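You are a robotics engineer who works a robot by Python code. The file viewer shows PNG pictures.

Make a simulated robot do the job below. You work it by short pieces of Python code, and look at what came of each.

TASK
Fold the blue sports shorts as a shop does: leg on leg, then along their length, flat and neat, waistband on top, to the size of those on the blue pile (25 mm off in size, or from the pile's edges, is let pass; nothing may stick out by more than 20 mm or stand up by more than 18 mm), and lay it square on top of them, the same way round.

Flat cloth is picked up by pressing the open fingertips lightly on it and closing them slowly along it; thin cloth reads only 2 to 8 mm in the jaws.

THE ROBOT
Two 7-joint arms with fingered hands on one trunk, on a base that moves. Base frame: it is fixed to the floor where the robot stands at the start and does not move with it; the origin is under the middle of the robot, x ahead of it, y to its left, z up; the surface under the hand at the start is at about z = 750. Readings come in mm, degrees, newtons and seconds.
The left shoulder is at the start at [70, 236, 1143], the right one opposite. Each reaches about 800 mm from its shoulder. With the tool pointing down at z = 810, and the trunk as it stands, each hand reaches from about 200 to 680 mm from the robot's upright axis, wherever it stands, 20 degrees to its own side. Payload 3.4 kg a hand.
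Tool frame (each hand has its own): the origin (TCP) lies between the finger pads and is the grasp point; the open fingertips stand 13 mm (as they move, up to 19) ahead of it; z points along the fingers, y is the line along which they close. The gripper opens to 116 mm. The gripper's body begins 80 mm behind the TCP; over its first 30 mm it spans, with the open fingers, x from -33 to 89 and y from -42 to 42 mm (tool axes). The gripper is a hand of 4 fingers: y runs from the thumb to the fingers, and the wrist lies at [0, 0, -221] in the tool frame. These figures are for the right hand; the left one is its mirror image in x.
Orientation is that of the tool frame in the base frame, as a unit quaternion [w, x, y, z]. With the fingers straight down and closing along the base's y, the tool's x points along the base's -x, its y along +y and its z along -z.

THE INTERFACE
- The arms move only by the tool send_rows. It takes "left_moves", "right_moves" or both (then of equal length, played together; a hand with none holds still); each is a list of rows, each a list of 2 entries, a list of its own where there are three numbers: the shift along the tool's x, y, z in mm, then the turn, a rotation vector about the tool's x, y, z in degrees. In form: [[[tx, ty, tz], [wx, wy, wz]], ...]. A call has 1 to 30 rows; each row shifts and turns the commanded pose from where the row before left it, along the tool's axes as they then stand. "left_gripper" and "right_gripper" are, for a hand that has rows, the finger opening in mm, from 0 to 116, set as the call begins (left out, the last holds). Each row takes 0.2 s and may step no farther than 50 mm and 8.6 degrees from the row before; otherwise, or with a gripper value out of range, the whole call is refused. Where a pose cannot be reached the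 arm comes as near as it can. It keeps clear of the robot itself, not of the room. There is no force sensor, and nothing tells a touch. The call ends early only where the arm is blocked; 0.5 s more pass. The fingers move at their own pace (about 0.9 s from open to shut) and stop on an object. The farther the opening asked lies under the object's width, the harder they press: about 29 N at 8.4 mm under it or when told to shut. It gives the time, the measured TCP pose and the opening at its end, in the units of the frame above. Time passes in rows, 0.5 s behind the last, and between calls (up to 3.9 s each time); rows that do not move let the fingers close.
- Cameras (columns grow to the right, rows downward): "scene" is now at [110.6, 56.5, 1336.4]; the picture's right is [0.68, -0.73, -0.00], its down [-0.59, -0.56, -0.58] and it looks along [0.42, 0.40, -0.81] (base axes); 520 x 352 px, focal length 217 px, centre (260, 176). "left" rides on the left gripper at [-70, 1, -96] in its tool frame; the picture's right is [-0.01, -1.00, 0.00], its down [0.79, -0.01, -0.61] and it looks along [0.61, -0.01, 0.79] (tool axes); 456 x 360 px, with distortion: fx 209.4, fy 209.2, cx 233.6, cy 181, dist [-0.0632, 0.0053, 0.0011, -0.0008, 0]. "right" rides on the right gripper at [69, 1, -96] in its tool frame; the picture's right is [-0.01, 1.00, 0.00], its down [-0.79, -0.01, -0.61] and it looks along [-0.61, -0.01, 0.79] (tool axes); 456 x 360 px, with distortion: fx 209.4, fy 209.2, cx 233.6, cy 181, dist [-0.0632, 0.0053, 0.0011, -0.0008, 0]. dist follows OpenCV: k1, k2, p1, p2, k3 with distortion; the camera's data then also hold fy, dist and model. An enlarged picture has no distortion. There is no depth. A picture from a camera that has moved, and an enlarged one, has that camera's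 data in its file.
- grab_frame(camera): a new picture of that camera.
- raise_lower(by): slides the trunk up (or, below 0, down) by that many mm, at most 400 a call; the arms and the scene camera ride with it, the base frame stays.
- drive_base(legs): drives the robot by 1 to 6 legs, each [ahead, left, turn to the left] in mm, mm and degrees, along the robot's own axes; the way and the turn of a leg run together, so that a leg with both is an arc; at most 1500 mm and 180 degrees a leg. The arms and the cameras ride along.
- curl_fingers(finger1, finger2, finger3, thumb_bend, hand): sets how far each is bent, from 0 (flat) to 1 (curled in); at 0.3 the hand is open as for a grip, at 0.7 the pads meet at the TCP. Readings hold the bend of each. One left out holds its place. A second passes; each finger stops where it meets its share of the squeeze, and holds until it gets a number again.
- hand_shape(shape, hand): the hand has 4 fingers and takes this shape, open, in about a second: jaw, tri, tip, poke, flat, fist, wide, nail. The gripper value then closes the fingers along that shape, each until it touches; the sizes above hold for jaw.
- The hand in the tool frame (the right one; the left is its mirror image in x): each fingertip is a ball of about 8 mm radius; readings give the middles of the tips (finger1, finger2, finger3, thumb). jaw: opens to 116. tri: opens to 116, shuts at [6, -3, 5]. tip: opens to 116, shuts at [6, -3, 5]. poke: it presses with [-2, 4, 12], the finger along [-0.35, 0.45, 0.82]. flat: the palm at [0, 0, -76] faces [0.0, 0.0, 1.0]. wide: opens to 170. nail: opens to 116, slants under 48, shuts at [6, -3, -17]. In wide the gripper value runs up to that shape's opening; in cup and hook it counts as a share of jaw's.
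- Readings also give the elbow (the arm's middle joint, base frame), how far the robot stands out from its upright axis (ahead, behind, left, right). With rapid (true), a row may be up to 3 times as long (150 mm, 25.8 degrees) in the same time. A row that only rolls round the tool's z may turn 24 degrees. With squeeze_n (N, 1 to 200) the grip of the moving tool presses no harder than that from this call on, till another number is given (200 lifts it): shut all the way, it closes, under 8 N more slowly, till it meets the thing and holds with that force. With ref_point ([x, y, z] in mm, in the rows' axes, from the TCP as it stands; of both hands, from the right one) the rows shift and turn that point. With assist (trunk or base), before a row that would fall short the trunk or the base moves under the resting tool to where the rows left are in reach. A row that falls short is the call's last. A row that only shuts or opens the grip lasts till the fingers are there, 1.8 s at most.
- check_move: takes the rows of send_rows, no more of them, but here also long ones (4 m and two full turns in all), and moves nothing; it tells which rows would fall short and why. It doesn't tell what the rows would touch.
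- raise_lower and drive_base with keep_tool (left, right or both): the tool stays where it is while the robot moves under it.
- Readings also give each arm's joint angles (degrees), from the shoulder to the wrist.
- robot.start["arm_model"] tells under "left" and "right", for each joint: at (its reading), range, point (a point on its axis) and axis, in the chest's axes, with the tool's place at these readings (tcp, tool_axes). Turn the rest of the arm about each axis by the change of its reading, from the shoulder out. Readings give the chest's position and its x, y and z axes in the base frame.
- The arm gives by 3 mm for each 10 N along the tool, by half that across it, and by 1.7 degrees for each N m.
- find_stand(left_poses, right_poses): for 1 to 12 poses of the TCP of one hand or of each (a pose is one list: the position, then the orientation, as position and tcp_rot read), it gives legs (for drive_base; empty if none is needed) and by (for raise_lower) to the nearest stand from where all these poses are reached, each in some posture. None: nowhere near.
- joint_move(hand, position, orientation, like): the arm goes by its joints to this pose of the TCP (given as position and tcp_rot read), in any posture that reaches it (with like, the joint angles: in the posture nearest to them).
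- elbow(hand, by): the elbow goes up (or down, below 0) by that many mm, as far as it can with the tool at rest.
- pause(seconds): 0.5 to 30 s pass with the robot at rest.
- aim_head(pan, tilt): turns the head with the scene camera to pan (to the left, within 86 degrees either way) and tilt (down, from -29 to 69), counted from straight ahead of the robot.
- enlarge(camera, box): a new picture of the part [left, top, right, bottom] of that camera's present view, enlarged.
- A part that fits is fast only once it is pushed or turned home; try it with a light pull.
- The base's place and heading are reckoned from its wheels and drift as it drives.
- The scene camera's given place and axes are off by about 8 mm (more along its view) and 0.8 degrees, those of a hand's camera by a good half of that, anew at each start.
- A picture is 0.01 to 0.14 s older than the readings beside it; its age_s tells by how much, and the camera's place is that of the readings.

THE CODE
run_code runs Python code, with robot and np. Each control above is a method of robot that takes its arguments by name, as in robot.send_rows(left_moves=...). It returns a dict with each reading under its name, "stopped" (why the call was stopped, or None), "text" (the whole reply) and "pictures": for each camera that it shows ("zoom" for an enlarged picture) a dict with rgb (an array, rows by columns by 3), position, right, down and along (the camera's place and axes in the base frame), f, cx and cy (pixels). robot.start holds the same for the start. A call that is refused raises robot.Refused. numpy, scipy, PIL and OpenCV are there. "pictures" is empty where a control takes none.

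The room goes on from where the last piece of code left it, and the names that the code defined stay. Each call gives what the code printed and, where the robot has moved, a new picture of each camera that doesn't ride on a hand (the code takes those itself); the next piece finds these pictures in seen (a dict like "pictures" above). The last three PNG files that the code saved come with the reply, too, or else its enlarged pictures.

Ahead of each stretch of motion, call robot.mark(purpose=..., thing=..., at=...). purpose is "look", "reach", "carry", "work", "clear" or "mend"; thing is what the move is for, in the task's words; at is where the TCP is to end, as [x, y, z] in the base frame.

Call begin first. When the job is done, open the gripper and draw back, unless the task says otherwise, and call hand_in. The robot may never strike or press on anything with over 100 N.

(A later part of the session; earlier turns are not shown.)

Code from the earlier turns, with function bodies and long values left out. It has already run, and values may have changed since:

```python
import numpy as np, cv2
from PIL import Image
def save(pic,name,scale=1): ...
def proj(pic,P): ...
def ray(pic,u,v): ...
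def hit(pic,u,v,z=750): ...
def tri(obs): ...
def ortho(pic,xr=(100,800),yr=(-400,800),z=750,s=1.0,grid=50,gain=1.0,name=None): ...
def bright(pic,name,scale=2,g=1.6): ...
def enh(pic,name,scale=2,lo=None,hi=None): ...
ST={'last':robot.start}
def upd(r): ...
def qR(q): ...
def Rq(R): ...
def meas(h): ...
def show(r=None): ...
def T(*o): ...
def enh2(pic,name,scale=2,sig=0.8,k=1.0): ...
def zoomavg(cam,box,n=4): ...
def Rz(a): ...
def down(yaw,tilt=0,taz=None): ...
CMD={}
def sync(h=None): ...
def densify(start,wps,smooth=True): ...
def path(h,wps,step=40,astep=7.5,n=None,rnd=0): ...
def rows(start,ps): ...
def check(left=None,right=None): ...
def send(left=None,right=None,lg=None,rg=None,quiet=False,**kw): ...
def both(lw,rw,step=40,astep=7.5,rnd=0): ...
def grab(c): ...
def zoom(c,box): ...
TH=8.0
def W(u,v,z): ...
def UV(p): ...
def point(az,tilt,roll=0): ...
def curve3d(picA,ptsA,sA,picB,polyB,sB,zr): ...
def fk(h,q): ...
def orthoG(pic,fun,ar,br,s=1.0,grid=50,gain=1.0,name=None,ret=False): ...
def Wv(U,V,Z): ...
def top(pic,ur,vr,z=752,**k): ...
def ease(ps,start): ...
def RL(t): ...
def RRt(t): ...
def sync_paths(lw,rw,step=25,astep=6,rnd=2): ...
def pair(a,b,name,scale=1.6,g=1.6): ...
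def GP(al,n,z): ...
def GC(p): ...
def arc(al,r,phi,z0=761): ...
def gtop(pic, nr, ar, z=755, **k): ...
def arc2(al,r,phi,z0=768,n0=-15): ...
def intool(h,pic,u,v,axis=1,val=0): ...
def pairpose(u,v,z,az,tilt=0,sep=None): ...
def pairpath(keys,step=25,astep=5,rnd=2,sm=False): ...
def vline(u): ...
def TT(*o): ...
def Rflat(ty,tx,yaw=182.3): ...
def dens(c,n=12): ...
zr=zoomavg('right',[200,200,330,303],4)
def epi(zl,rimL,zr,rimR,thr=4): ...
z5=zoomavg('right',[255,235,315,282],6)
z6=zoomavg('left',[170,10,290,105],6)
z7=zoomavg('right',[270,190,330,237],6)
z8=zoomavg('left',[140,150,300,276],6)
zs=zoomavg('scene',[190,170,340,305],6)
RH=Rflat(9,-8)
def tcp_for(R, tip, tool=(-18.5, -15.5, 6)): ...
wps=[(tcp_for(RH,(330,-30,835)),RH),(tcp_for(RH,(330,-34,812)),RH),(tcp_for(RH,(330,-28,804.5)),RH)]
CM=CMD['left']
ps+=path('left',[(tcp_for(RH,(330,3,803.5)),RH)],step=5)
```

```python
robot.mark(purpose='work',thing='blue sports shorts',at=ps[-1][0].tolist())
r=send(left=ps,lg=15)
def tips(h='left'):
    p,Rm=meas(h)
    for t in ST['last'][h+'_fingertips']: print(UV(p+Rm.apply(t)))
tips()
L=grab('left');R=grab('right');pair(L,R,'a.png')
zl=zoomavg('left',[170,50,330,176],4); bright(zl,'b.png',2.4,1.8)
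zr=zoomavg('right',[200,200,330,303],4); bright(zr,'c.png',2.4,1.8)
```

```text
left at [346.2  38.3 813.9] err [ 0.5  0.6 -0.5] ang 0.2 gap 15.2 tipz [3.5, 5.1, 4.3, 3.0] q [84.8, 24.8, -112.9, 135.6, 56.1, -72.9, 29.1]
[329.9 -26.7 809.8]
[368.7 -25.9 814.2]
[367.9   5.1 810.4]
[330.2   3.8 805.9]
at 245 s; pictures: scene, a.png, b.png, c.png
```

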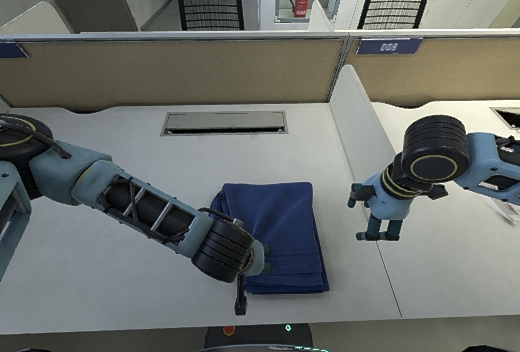

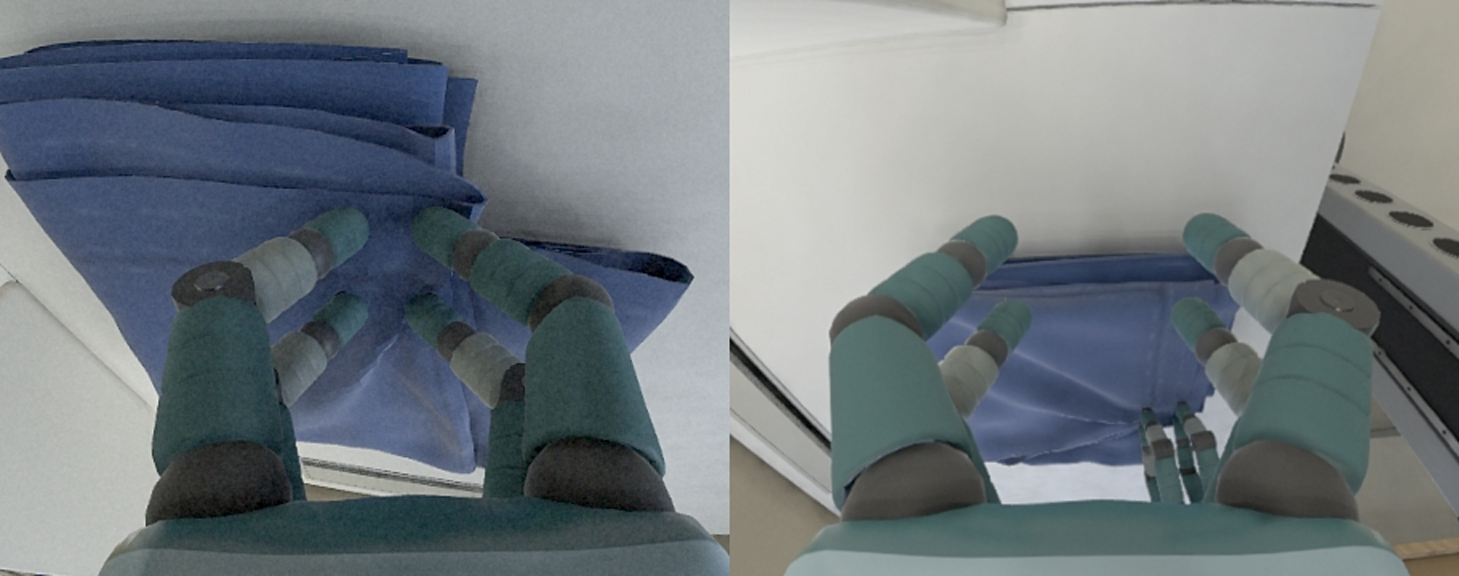

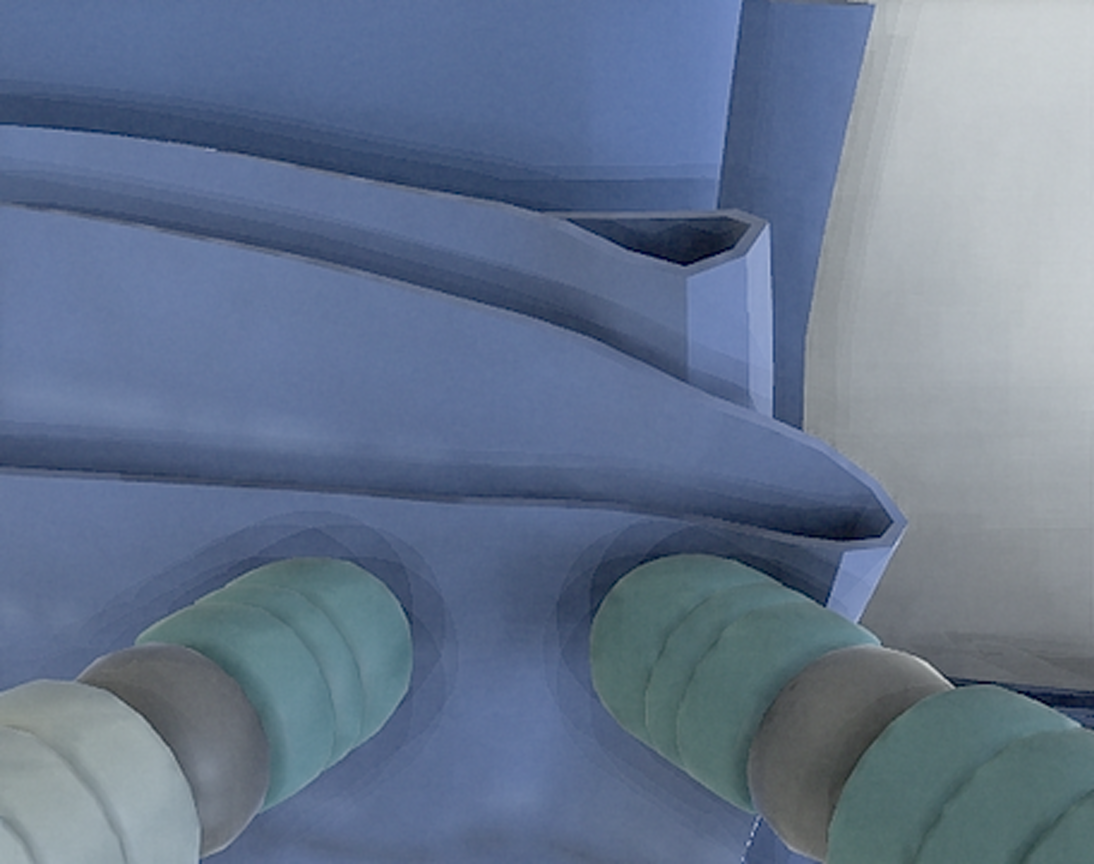

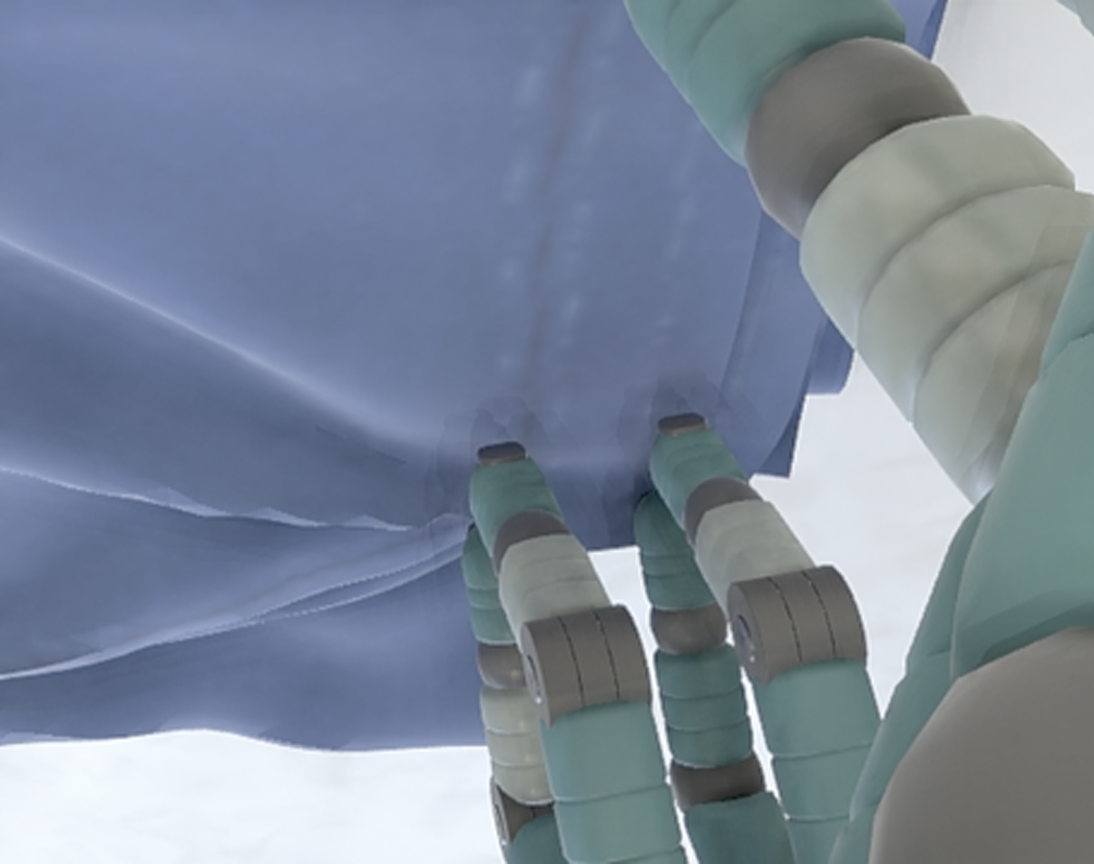

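```python
print(ST['last']['left_fingertips'],ST['last']['left_bend'])
inner=np.array(ST['last']['left_fingertips'][0])
RP=Rflat(11,7)
pP=W(329.5,-27,794.5)-RP.apply(inner)
for t in ST['last']['left_fingertips']: print(UV(pP+RP.apply(t)))
robot.mark(purpose='work',thing='blue sports shorts',at=pP.tolist())
ps=path('left',[(pP,RP)],step=4,astep=4)
r=send(left=ps); tips()
zl=zoomavg('left',[170,50,330,176],3); bright(zl,'a.png',2.4,1.8)
r=upd(robot.curl_fingers(finger3=0.575,thumb_bend=0.575,hand='left')); tips(); print(r['left_bend'], meas('left')[0]-CMD['left'][0])
zl=zoomavg('left',[170,50,330,176],4); bright(zl,'b.png',2.4,1.8)
zr=zoomavg('right',[200,200,330,303],4); bright(zr,'c.png',2.4,1.8)
```

```text
[[-19.4, 15.3, 3.5], [19.7, 15.9, 5.1], [19.6, -15.3, 4.3], [-18.3, -15.4, 3.0]] [0.65, 0.65, 0.65, 0.65]
[329.5 -27.  794.5]
[368.2 -25.8 800.5]
[366.    5.  804.8]
[328.6   3.4 798.6]
left at [346.   36.7 805.3] err [ 0.9 -0.2  1.9] ang 0.2 gap 16.4 tipz [3.5, 5.1, 4.3, 4.3] q [84.7, 9.8, -112.5, 125.7, 65.3, -85.9, 33.4]
[330.4 -27.4 796.4]
[369.  -26.1 802.5]
[366.8   4.7 806.6]
[330.5   2.7 799.3]
[330.2 -27.7 796.8]
[368.9 -26.4 802.8]
[365.   16.  807.7]
[329.   14.  799.9]
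[0.66, 0.65, 0.57, 0.58] [ 0.78914715 -0.5092792   2.28635406]
at 247 s; pictures: scene, a.png, b.png, c.png
```

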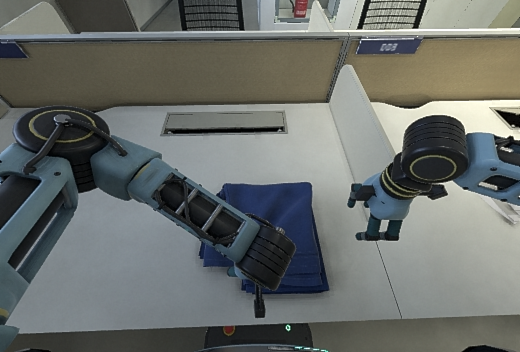

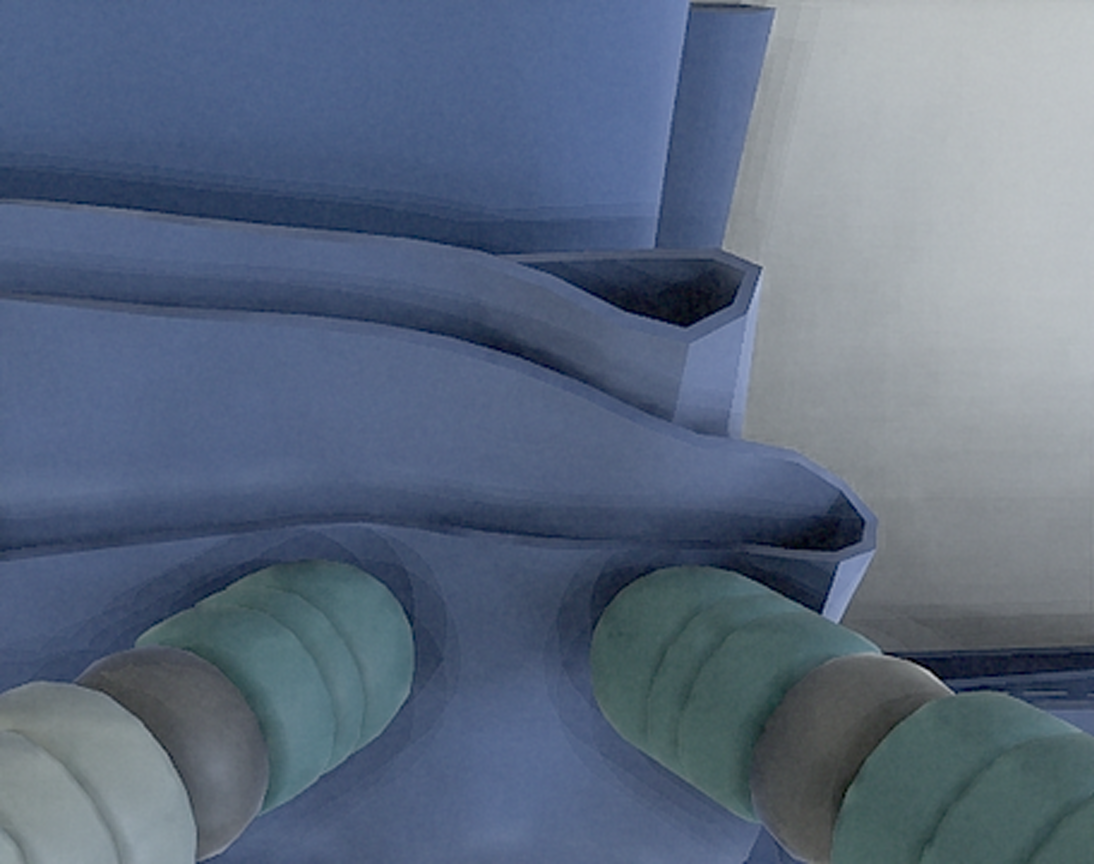

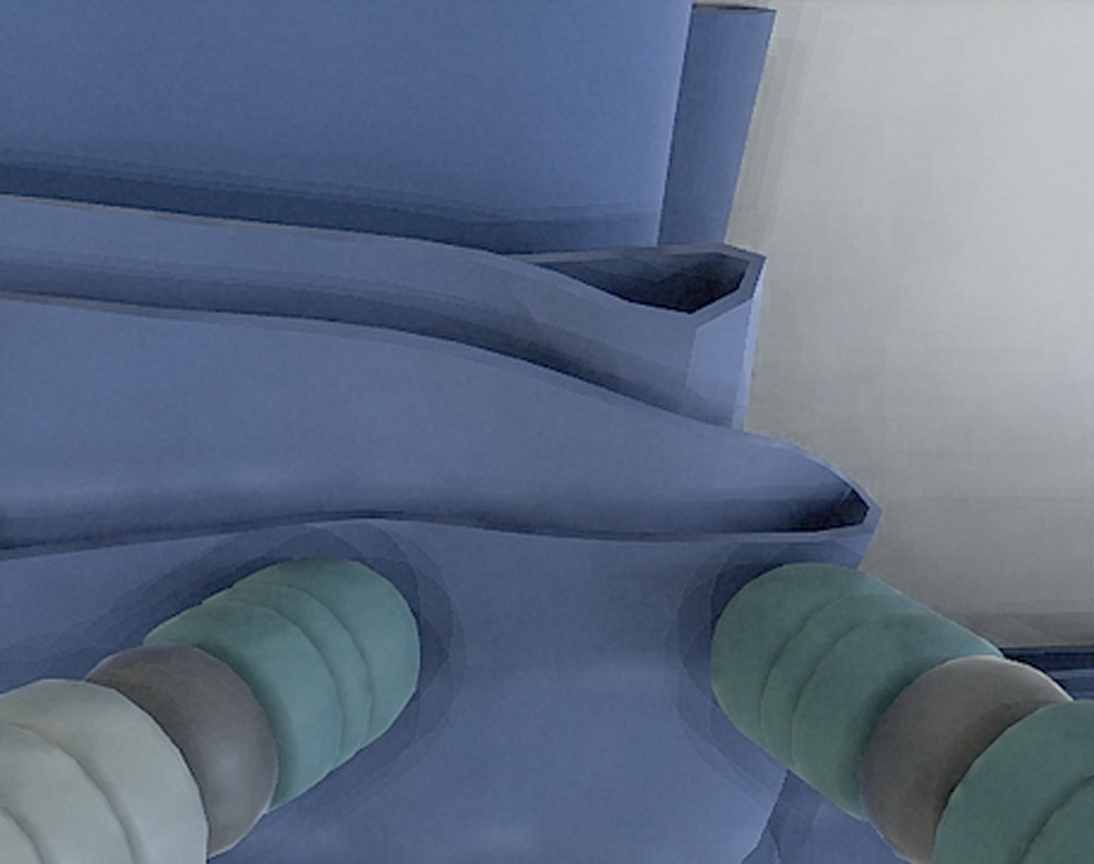

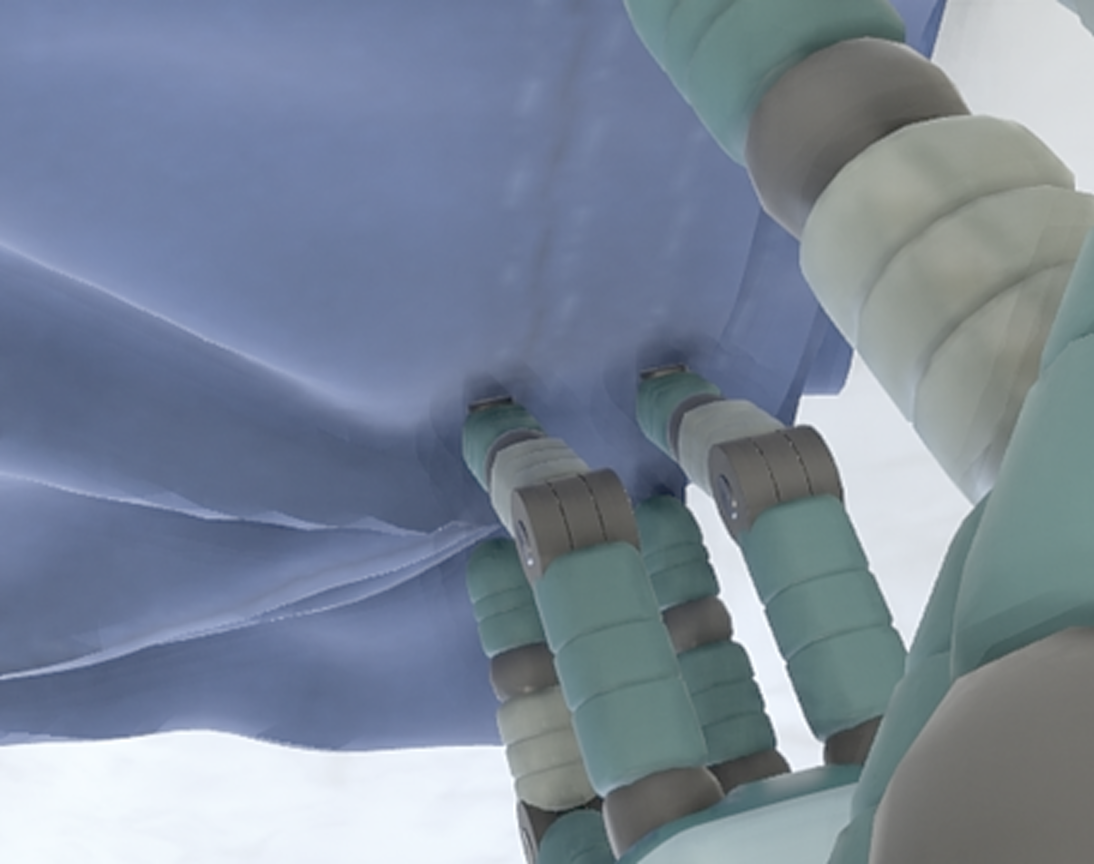

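```python
RQ=Rflat(11,-3)
pQ=W(329.5,-27,796)-RQ.apply(inner)
for t in ST['last']['left_fingertips']: print(UV(pQ+RQ.apply(t)))
robot.mark(purpose='work',thing='blue sports shorts',at=pQ.tolist())
ps=path('left',[(pQ,RQ)],step=4,astep=3.4)
r=send(left=ps+[ps[-1]]*3); tips()
zl=zoomavg('left',[170,50,330,176],3); bright(zl,'a.png',2.4,1.8)
Llow=zoomavg('left',[120,200,340,340],4)
robot.mark(purpose='clear',thing='blue sports shorts',at=(pQ+[0,0,50]).tolist())
ps=[(pQ+np.array([0,0,d]),RQ) for d in (4,10,20,35,50)]
r=send(left=ps)
zl=zoomavg('left',[170,40,330,166],4); bright(zl,'b.png',2.4,1.8)
zr=zoomavg('right',[200,200,330,303],4); bright(zr,'c.png',2.4,1.8)
```

```text
[329.5 -27.  796. ]
[368.2 -26.1 801.8]
[365.8  16.7 799.5]
[329.7  14.6 792. ]
left at [346.1  38.2 803.8] err [0.6 0.5 1.6] ang 0.1 gap 23.9 tipz [4.3, 5.1, 4.7, 5.0] q [84.6, 18.5, -114.3, 132.4, 56.6, -77.7, 32.5]
[330.2 -24.7 796.7]
[368.8 -25.7 803.4]
[366.4  17.1 801.2]
[331.4  13.2 794.3]
left at [346.1  38.7 851.6] err [ 0.6  1.  -0.6] ang 0.2 gap 27.3 tipz [5.4, 5.1, 4.7, 5.3] q [90.3, 20.0, -107.7, 136.8, 65.7, -80.6, 31.9]
at 250 s; pictures: scene, a.png, b.png, c.png
```

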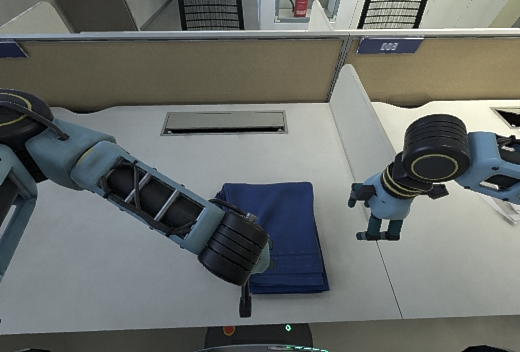

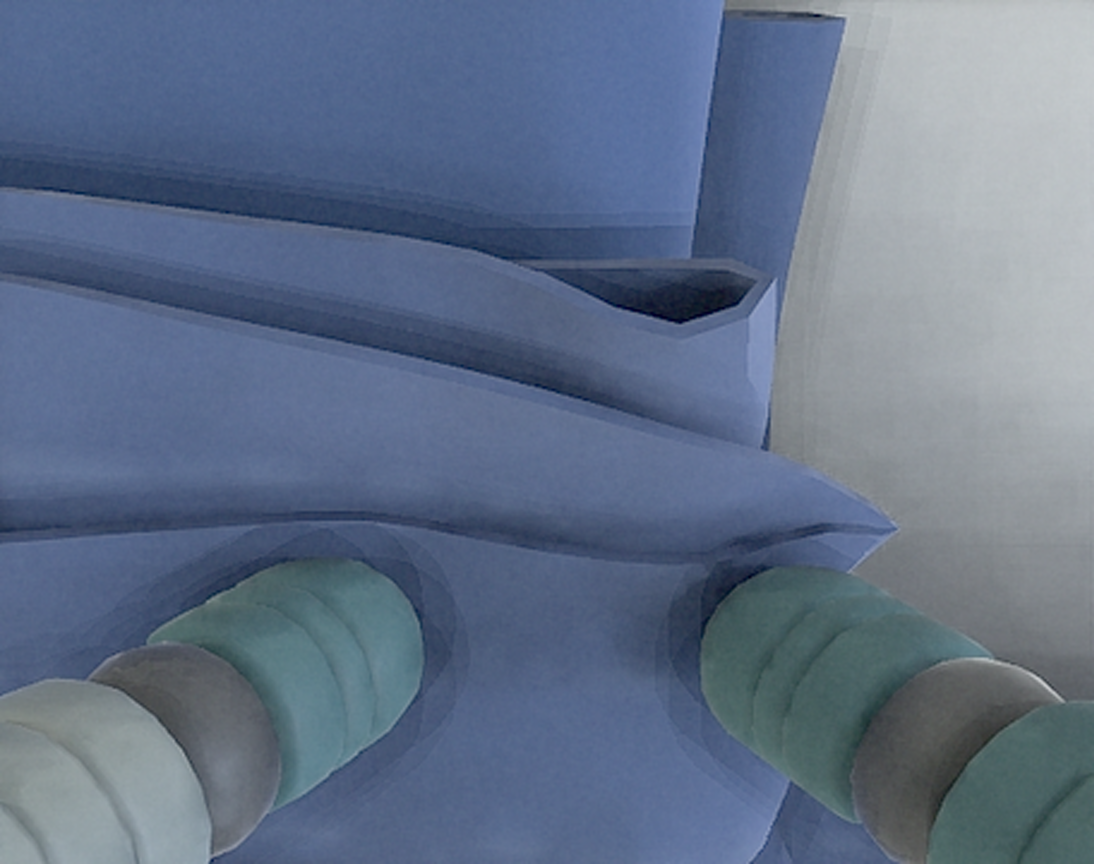

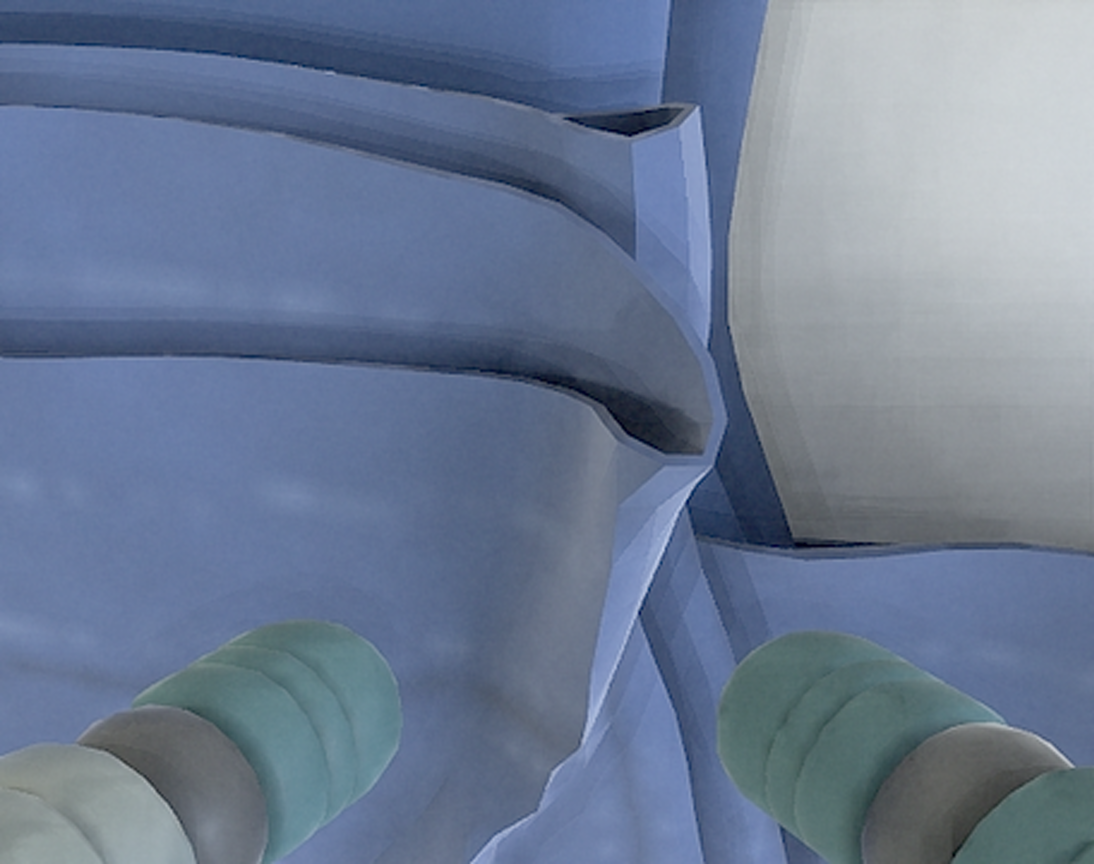

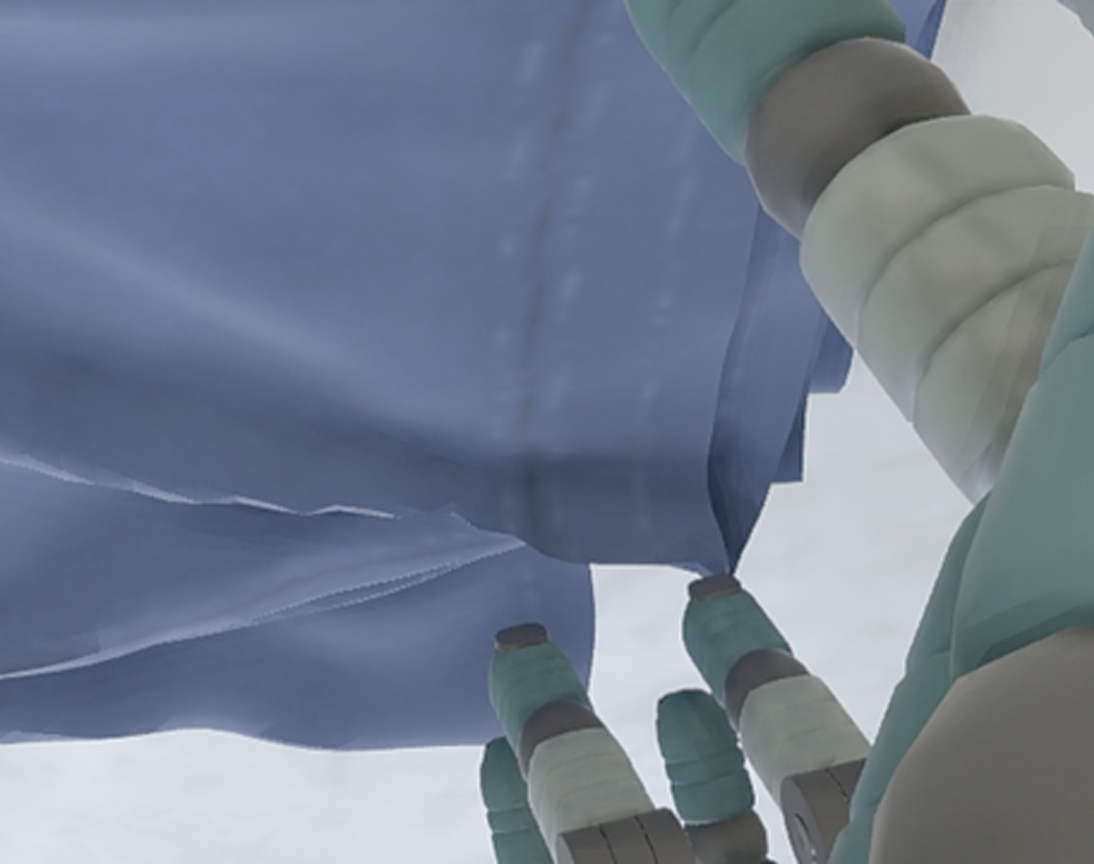

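```python
z5=zoomavg('right',[255,240,315,287],6); bright(z5,'c.png',2.4,2.2)
print('tip',TT((zl,710,465,2.4),(zr,732,574,2.4)))
rimR=[(760,205),(745,290),(728,350),(716,410),(708,470),(712,515),(722,548),(732,574),(748,540),(770,485),(790,440),(805,390),(815,330)]
rimL=[(0,357),(300,362),(500,377),(560,388),(600,405),(625,440),(665,462),(710,465),(724,420),(712,355),(670,295),(620,245),(555,200),(480,178),(300,138)]
epi(zl,rimL,zr,rimR)
print('crest')
epi(zl,[(665,465),(617,505),(600,640),(585,740),(550,772),(540,808),(495,835)],zr,[(0,455),(80,480),(200,502),(235,496),(305,514),(345,506),(395,517),(452,513),(480,530),(525,545),(560,560),(600,563),(680,566),(715,574)])
L=grab('left');R=grab('right');pair(L,R,'a.png')
z8=zoomavg('left',[140,130,330,280],6); bright(z8,'b.png',2.4,1.8)
```

```text
tip (array([322.8,  11.8, 814. ]), array([0.7, 0.7]))
(0, 357) [([746.0, 283.0], [326.7, -59.6, 794.7], 0.2), ([806.0, 385.0], [318.3, -52.8, 812.7], 0.0)]
(300, 362) [([723.0, 375.0], [326.0, -28.4, 793.2], 0.1), ([782.0, 459.0], [317.8, -25.9, 810.8], 0.1)]
(500, 377) [([712.0, 440.0], [325.5, -7.6, 794.6], 0.1), ([761.0, 508.0], [318.5, -7.6, 810.1], 0.1)]
(560, 388) [([709.0, 465.0], [325.6, -1.3, 796.4], 0.0), ([755.0, 522.0], [319.0, -2.1, 810.1], 0.2)]
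(600, 405) [([710.0, 489.0], [325.5, 2.6, 799.6], 0.1), ([748.0, 540.0], [319.9, 1.8, 811.6], 0.2)]
(625, 440) [([715.0, 526.0], [325.3, 4.9, 806.7], 0.0), ([740.0, 557.0], [321.8, 4.2, 814.0], 0.1)]
(665, 462) [([730.0, 568.0], [323.4, 8.1, 814.1], 0.0), ([733.0, 571.0], [322.9, 7.9, 815.1], 0.1)]
(710, 465) [([732.0, 574.0], [322.8, 11.8, 814.0], 0.7)]
(724, 420) [([724.0, 552.0], [322.4, 13.8, 807.5], 0.0), ([736.0, 566.0], [320.6, 13.2, 810.9], 0.1)]
(712, 355) [([710.0, 492.0], [322.5, 13.8, 793.6], 0.0), ([748.0, 540.0], [317.1, 11.8, 805.8], 0.0)]
(670, 295) [([711.0, 445.0], [320.8, 9.8, 784.3], 0.2), ([761.0, 508.0], [314.0, 7.7, 800.9], 0.0)]
(620, 245) [([718.0, 400.0], [318.7, 4.4, 776.7], 0.1), ([773.0, 478.0], [311.3, 2.7, 796.9], 0.1)]
(555, 200) [([726.0, 360.0], [316.7, -2.8, 771.2], 0.1), ([787.0, 448.0], [308.8, -3.6, 793.9], 0.0)]
(480, 178) [([734.0, 330.0], [315.8, -11.1, 769.2], 0.2), ([795.0, 423.0], [307.9, -10.7, 792.7], 0.1)]
(300, 138) [([751.0, 255.0], [314.3, -31.4, 764.8], 0.1), ([811.0, 355.0], [306.7, -28.2, 788.4], 0.0)]
crest
(665, 465) [([715.0, 574.0], [325.2, 8.9, 814.0], 1.4)]
(617, 505) [([715.0, 574.0], [327.1, 4.3, 817.1], 0.7)]
(600, 640) [([640.0, 564.0], [342.6, 4.6, 815.3], 0.1)]
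(585, 740) [([573.0, 561.0], [356.2, 4.7, 814.4], 0.1)]
(550, 772) [([560.0, 560.0], [359.5, 1.2, 816.2], 0.0)]
(540, 808) [([514.0, 541.0], [368.5, 0.9, 812.2], 0.1)]
(495, 835) [([506.0, 539.0], [370.8, -4.2, 814.7], 0.1)]
at 250 s; pictures: c.png, a.png, b.png
```

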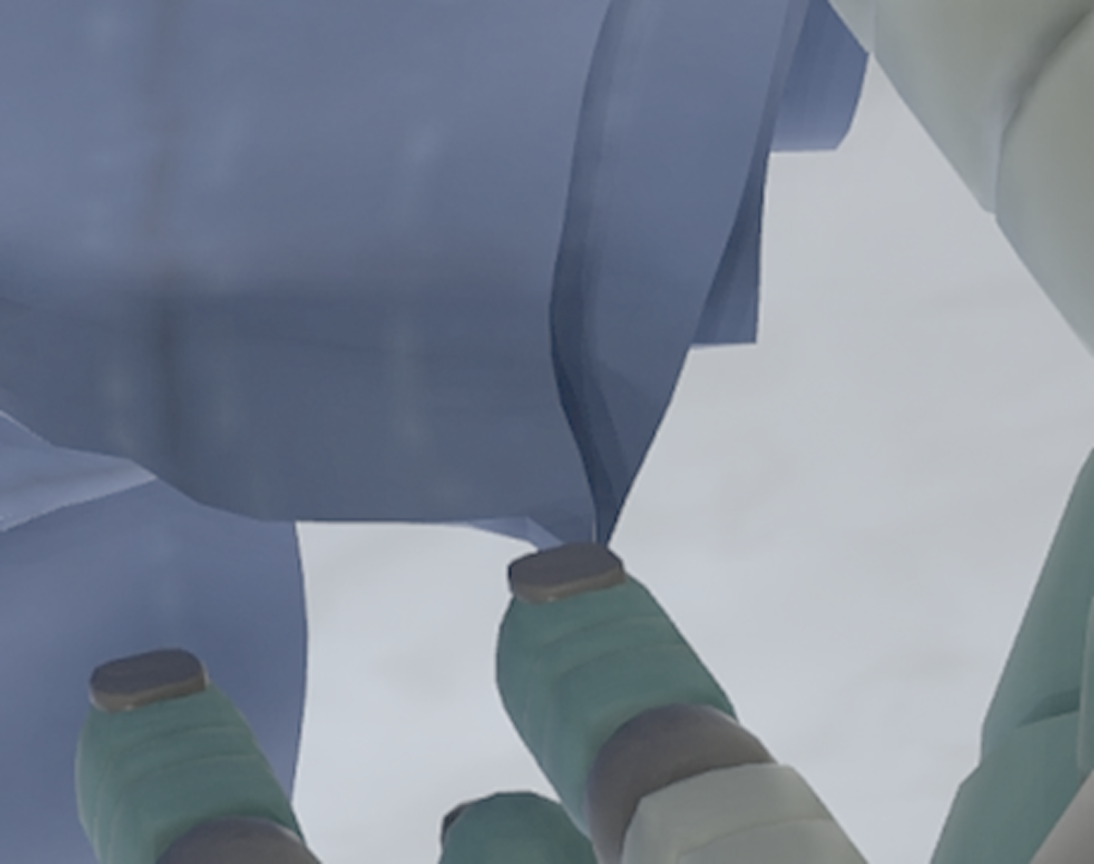

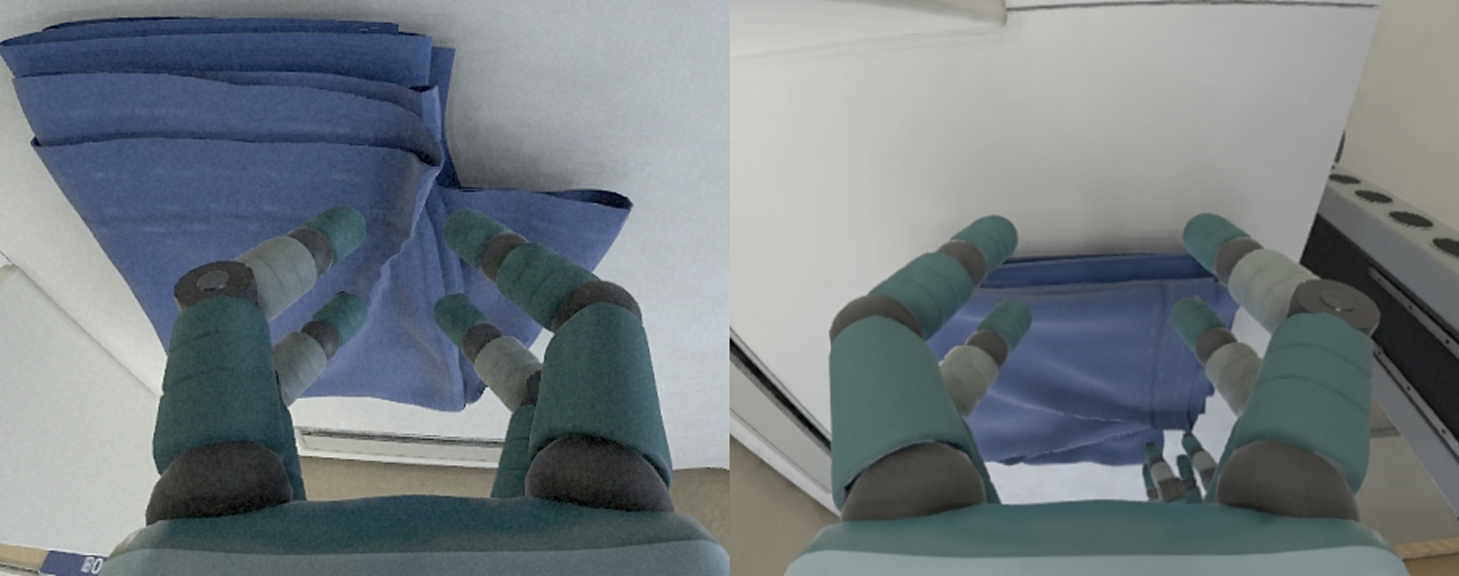

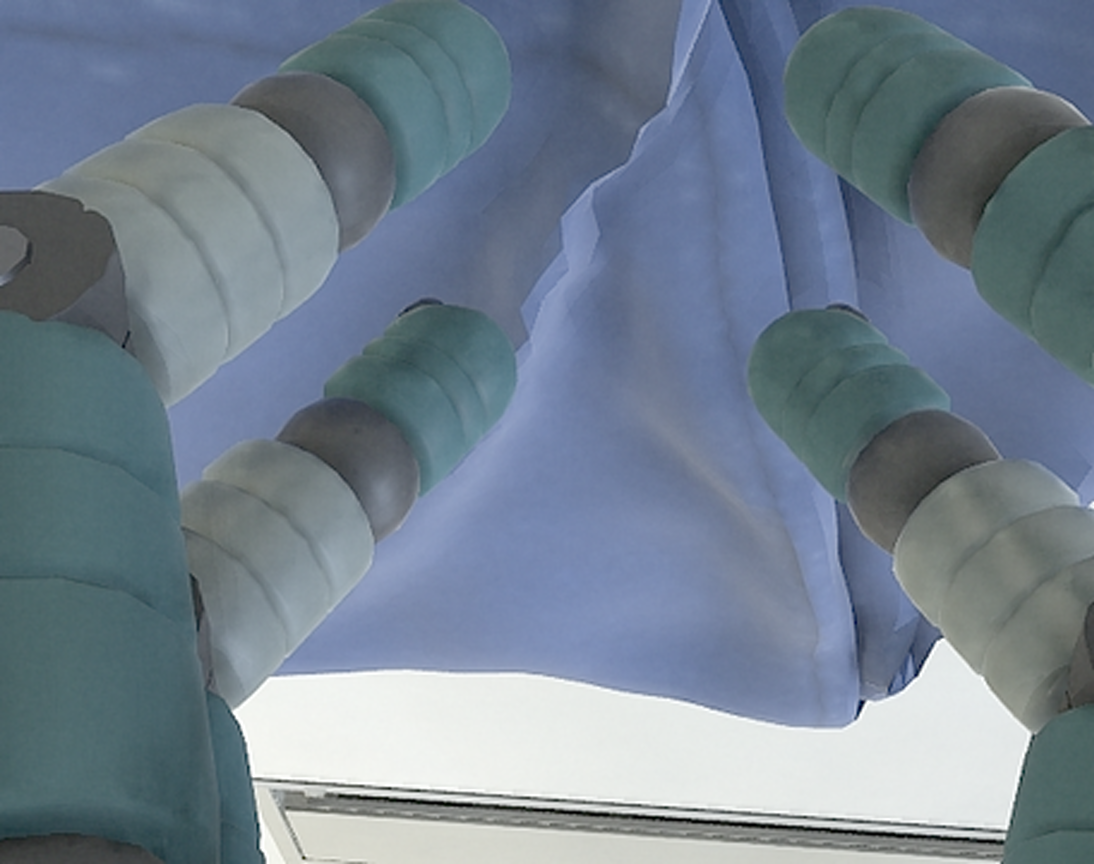

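```python
zA=zoomavg('left',[20,70,280,275],8); bright(zA,'a.png',2.4,1.8)
zB=zoomavg('right',[130,165,320,315],8); bright(zB,'b.png',2.4,1.6)
def enh(pic,name,lo=2,hi=98,scale=2.4):
    im=pic['rgb'].astype(np.float32); g=im.mean(2); m=(im[...,2]>im[...,1]*1.15)
    a,b=np.percentile(g[m],[lo,hi]); o=np.clip((g-a)/(b-a),0,1)*255
    Image.fromarray(cv2.resize(o.astype(np.uint8),None,fx=scale,fy=scale,interpolation=cv2.INTER_CUBIC)).save(name)
enh(zA,'a.png',8,99.5); enh(zB,'b.png',10,99.5)
zs=zoomavg('scene',[190,170,340,305],8); enh(zs,'c.png',5,99.5)
```

```text
at 250 s; pictures: a.png, b.png, c.png
```

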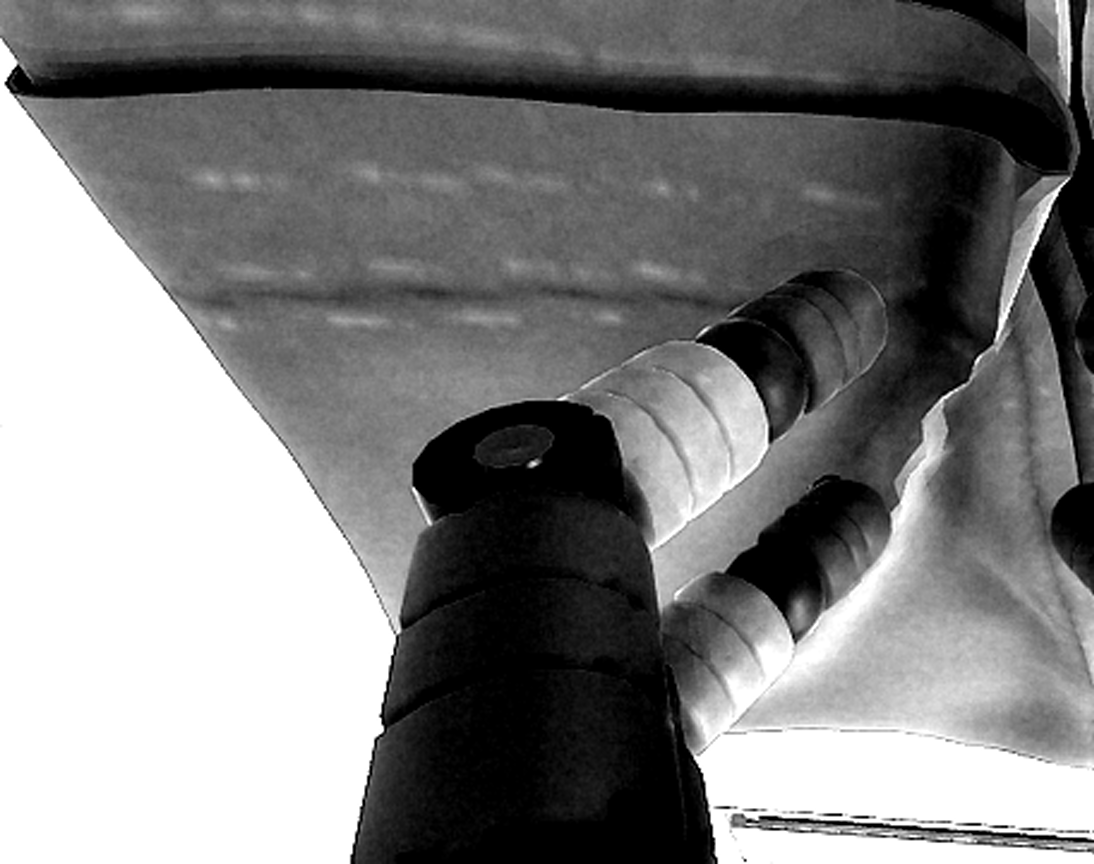

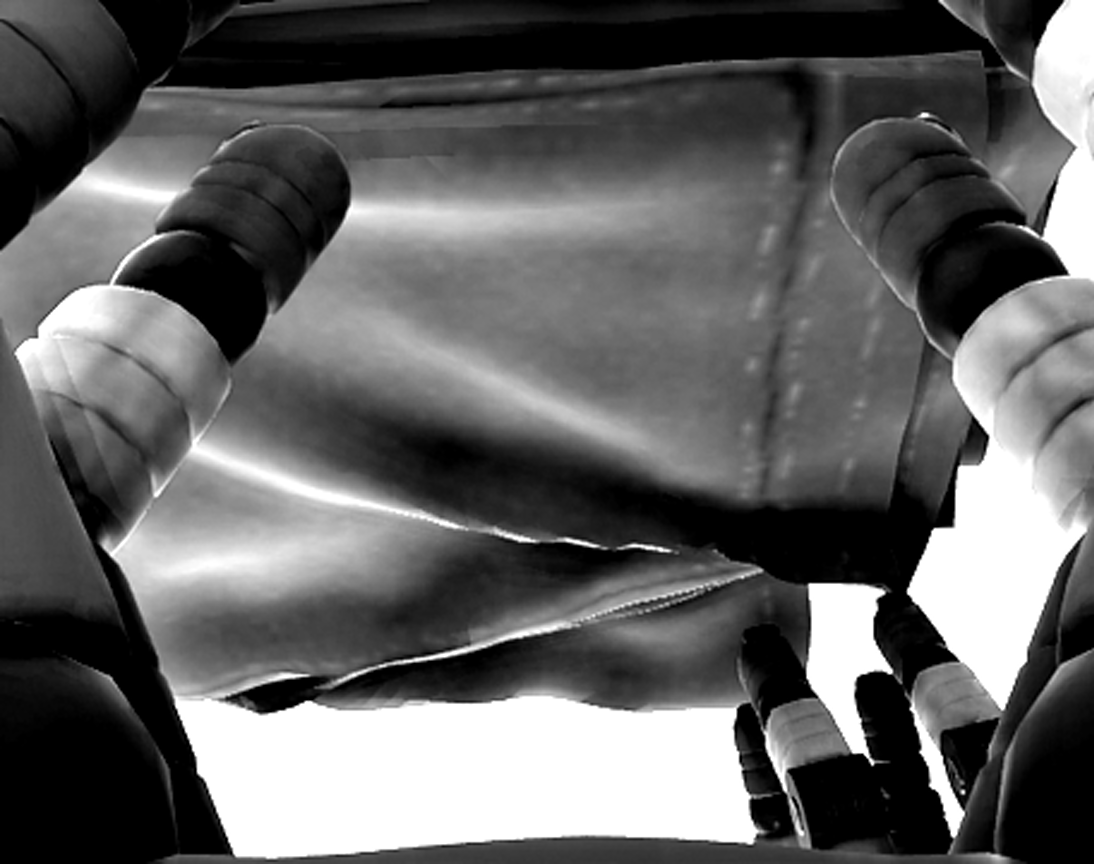

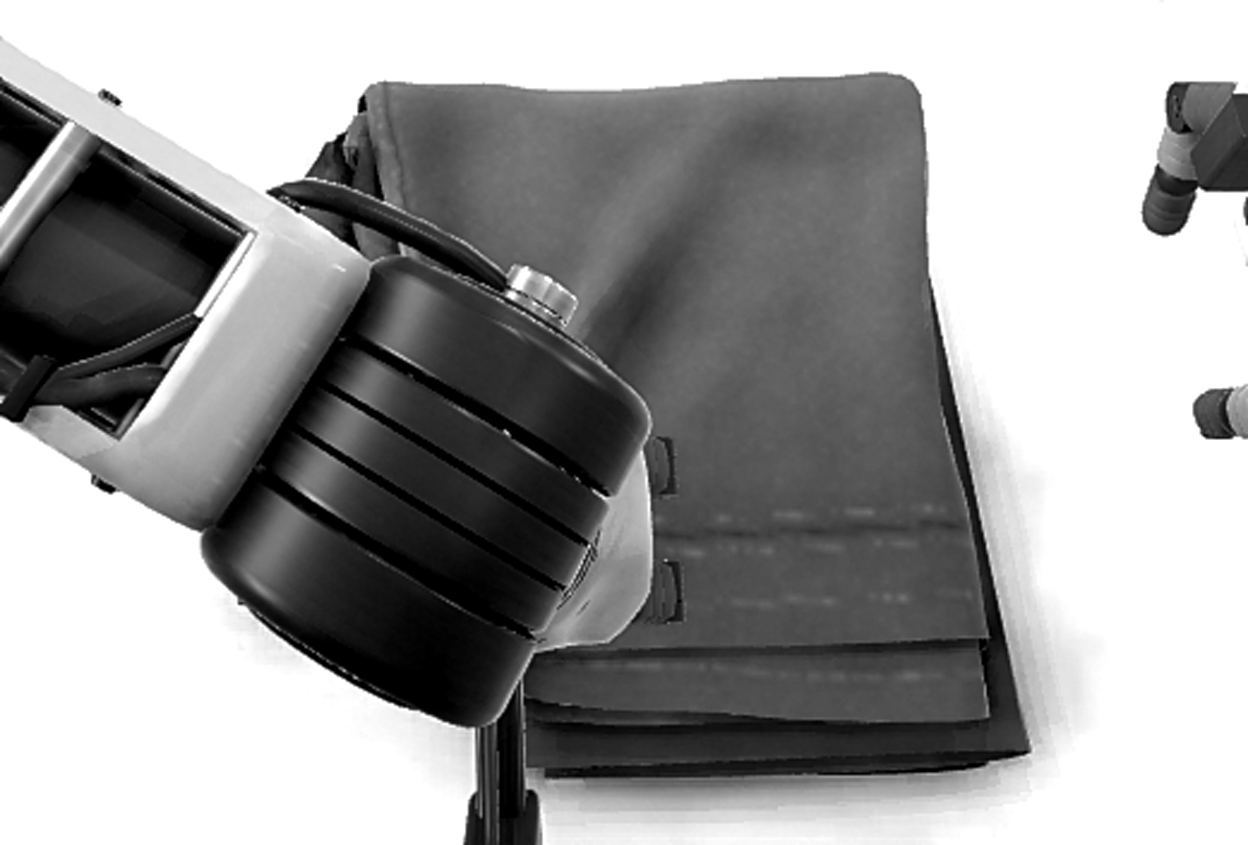

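```python
print('stitch line')
epi(zA,[(195,303),(320,297),(430,292),(550,290),(650,296),(735,303),(900,312)],zB,[(803,80),(806,140),(797,220),(785,300),(773,380),(766,460),(762,520),(765,565)])
print('rim')
epi(zA,[(20,95),(150,93),(300,89),(450,95),(600,108),(750,113)],zB,[(986,70),(988,130),(960,240),(925,345),(905,430),(892,510)])
# far fold: tangents from two left-camera heights and the scene camera
def sil(pic,cols,scale=1,rows=None):
    im=pic['rgb'].astype(np.float32); m=(im[...,2]>im[...,1]*1.12)&(im[...,2]>im[...,0]*1.25)
    return m
def tang(pic,px,py,s=2.4):
    o,d=ray(pic,px/s,py/s); a=np.radians(TH); Rz=np.array([[np.cos(a),np.sin(a),0],[-np.sin(a),np.cos(a),0],[0,0,1]])
    return Rz@o,Rz@d
for px,py in [(280,675),(420,670),(540,673),(650,693),(750,714),(830,728)]:
    o,d=tang(z8,px,py); print('L',px,[np.round(o+d*(u-o[0])/d[0],1).tolist() for u in (535,545,555)])
for px,py in [(890,72),(780,78),(640,92),(520,90),(385,82)]:
    o,d=tang(zs,px,py); print('S',px,[np.round(o+d*(z-o[2])/d[2],1).tolist() for z in (795,805,815)])
# scene calibration by the triangulated corners
for nm,px,py,z in [('inner R corner',988,718,790),('top R corner',989,638,790),('pile R',1029,752,775)]:
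    print(nm,UV(hit(zs,px/2.4,py/2.4,z)))
print('left cam: top R corner',UV(hit(zA,8/2.4,82/2.4,790)), TT((zA,8,82,2.4),(zB,982,55,2.4)),TT((zA,8,82,2.4),(zs,989,638,2.4)))
bright(Llow,'a.png',2.4,1.8)
```

```text
stitch line
(195, 303) [([806.0, 135.0], [369.2, -160.4, 804.0], 0.1)]
(320, 297) [([798.0, 213.0], [367.7, -134.5, 801.5], 0.2)]
(430, 292) [([790.0, 267.0], [367.2, -112.9, 797.9], 0.1)]
(550, 290) [([782.0, 320.0], [366.8, -88.8, 794.4], 0.3)]
(650, 296) [([774.0, 373.0], [366.9, -67.3, 794.4], 0.0)]
(735, 303) [([770.0, 420.0], [366.5, -48.7, 795.8], 0.3)]
(900, 312) [([764.0, 490.0], [365.6, -14.1, 795.7], 0.1)]
rim
(20, 95) [([986.0, 80.0], [329.7, -170.7, 798.0], 0.0)]
(150, 93) [([976.0, 176.0], [327.1, -144.4, 799.7], 0.2)]
(300, 89) [([960.0, 240.0], [326.0, -120.0, 796.3], 0.2)]
(450, 95) [([937.0, 310.0], [326.4, -93.8, 795.2], 0.4)]
(600, 108) [([918.0, 373.0], [327.0, -67.8, 794.9], 0.3)]
(750, 113) [([905.0, 430.0], [326.5, -41.6, 794.2], 0.3)]
L 280 [[535.0, -67.2, 817.7], [545.0, -69.3, 813.5], [555.0, -71.5, 809.4]]
L 420 [[535.0, -34.0, 813.9], [545.0, -34.9, 809.6], [555.0, -35.8, 805.3]]
L 540 [[535.0, -5.0, 812.5], [545.0, -4.8, 808.1], [555.0, -4.7, 803.7]]
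L 650 [[535.0, 21.7, 815.4], [545.0, 22.8, 811.1], [555.0, 23.9, 806.9]]
L 750 [[535.0, 45.5, 818.8], [545.0, 47.5, 814.6], [555.0, 49.5, 810.4]]
L 830 [[535.0, 64.4, 820.7], [545.0, 67.0, 816.6], [555.0, 69.7, 812.5]]
S 890 [[570.2, -169.2, 795.0], [563.6, -166.6, 805.0], [557.0, -164.0, 815.0]]
S 780 [[566.5, -116.3, 795.0], [560.0, -114.7, 805.0], [553.5, -113.1, 815.0]]
S 640 [[558.3, -49.4, 795.0], [551.9, -49.0, 805.0], [545.6, -48.6, 815.0]]
S 520 [[559.2, 7.6, 795.0], [552.8, 6.9, 805.0], [546.4, 6.2, 815.0]]
S 385 [[563.4, 72.0, 795.0], [556.9, 70.2, 805.0], [550.4, 68.3, 815.0]]
inner R corner [ 291.7 -172.5  790. ]
top R corner [ 318.9 -177.2  790. ]
pile R [ 282.6 -189.7  775. ]
left cam: top R corner [ 331.5 -180.7  790. ] (array([ 329.9, -175.1,  794.4]), array([0.7, 0.7])) (array([ 322.9, -174. ,  796.4]), array([5.4, 5.4]))
at 250 s; pictures: a.png
```

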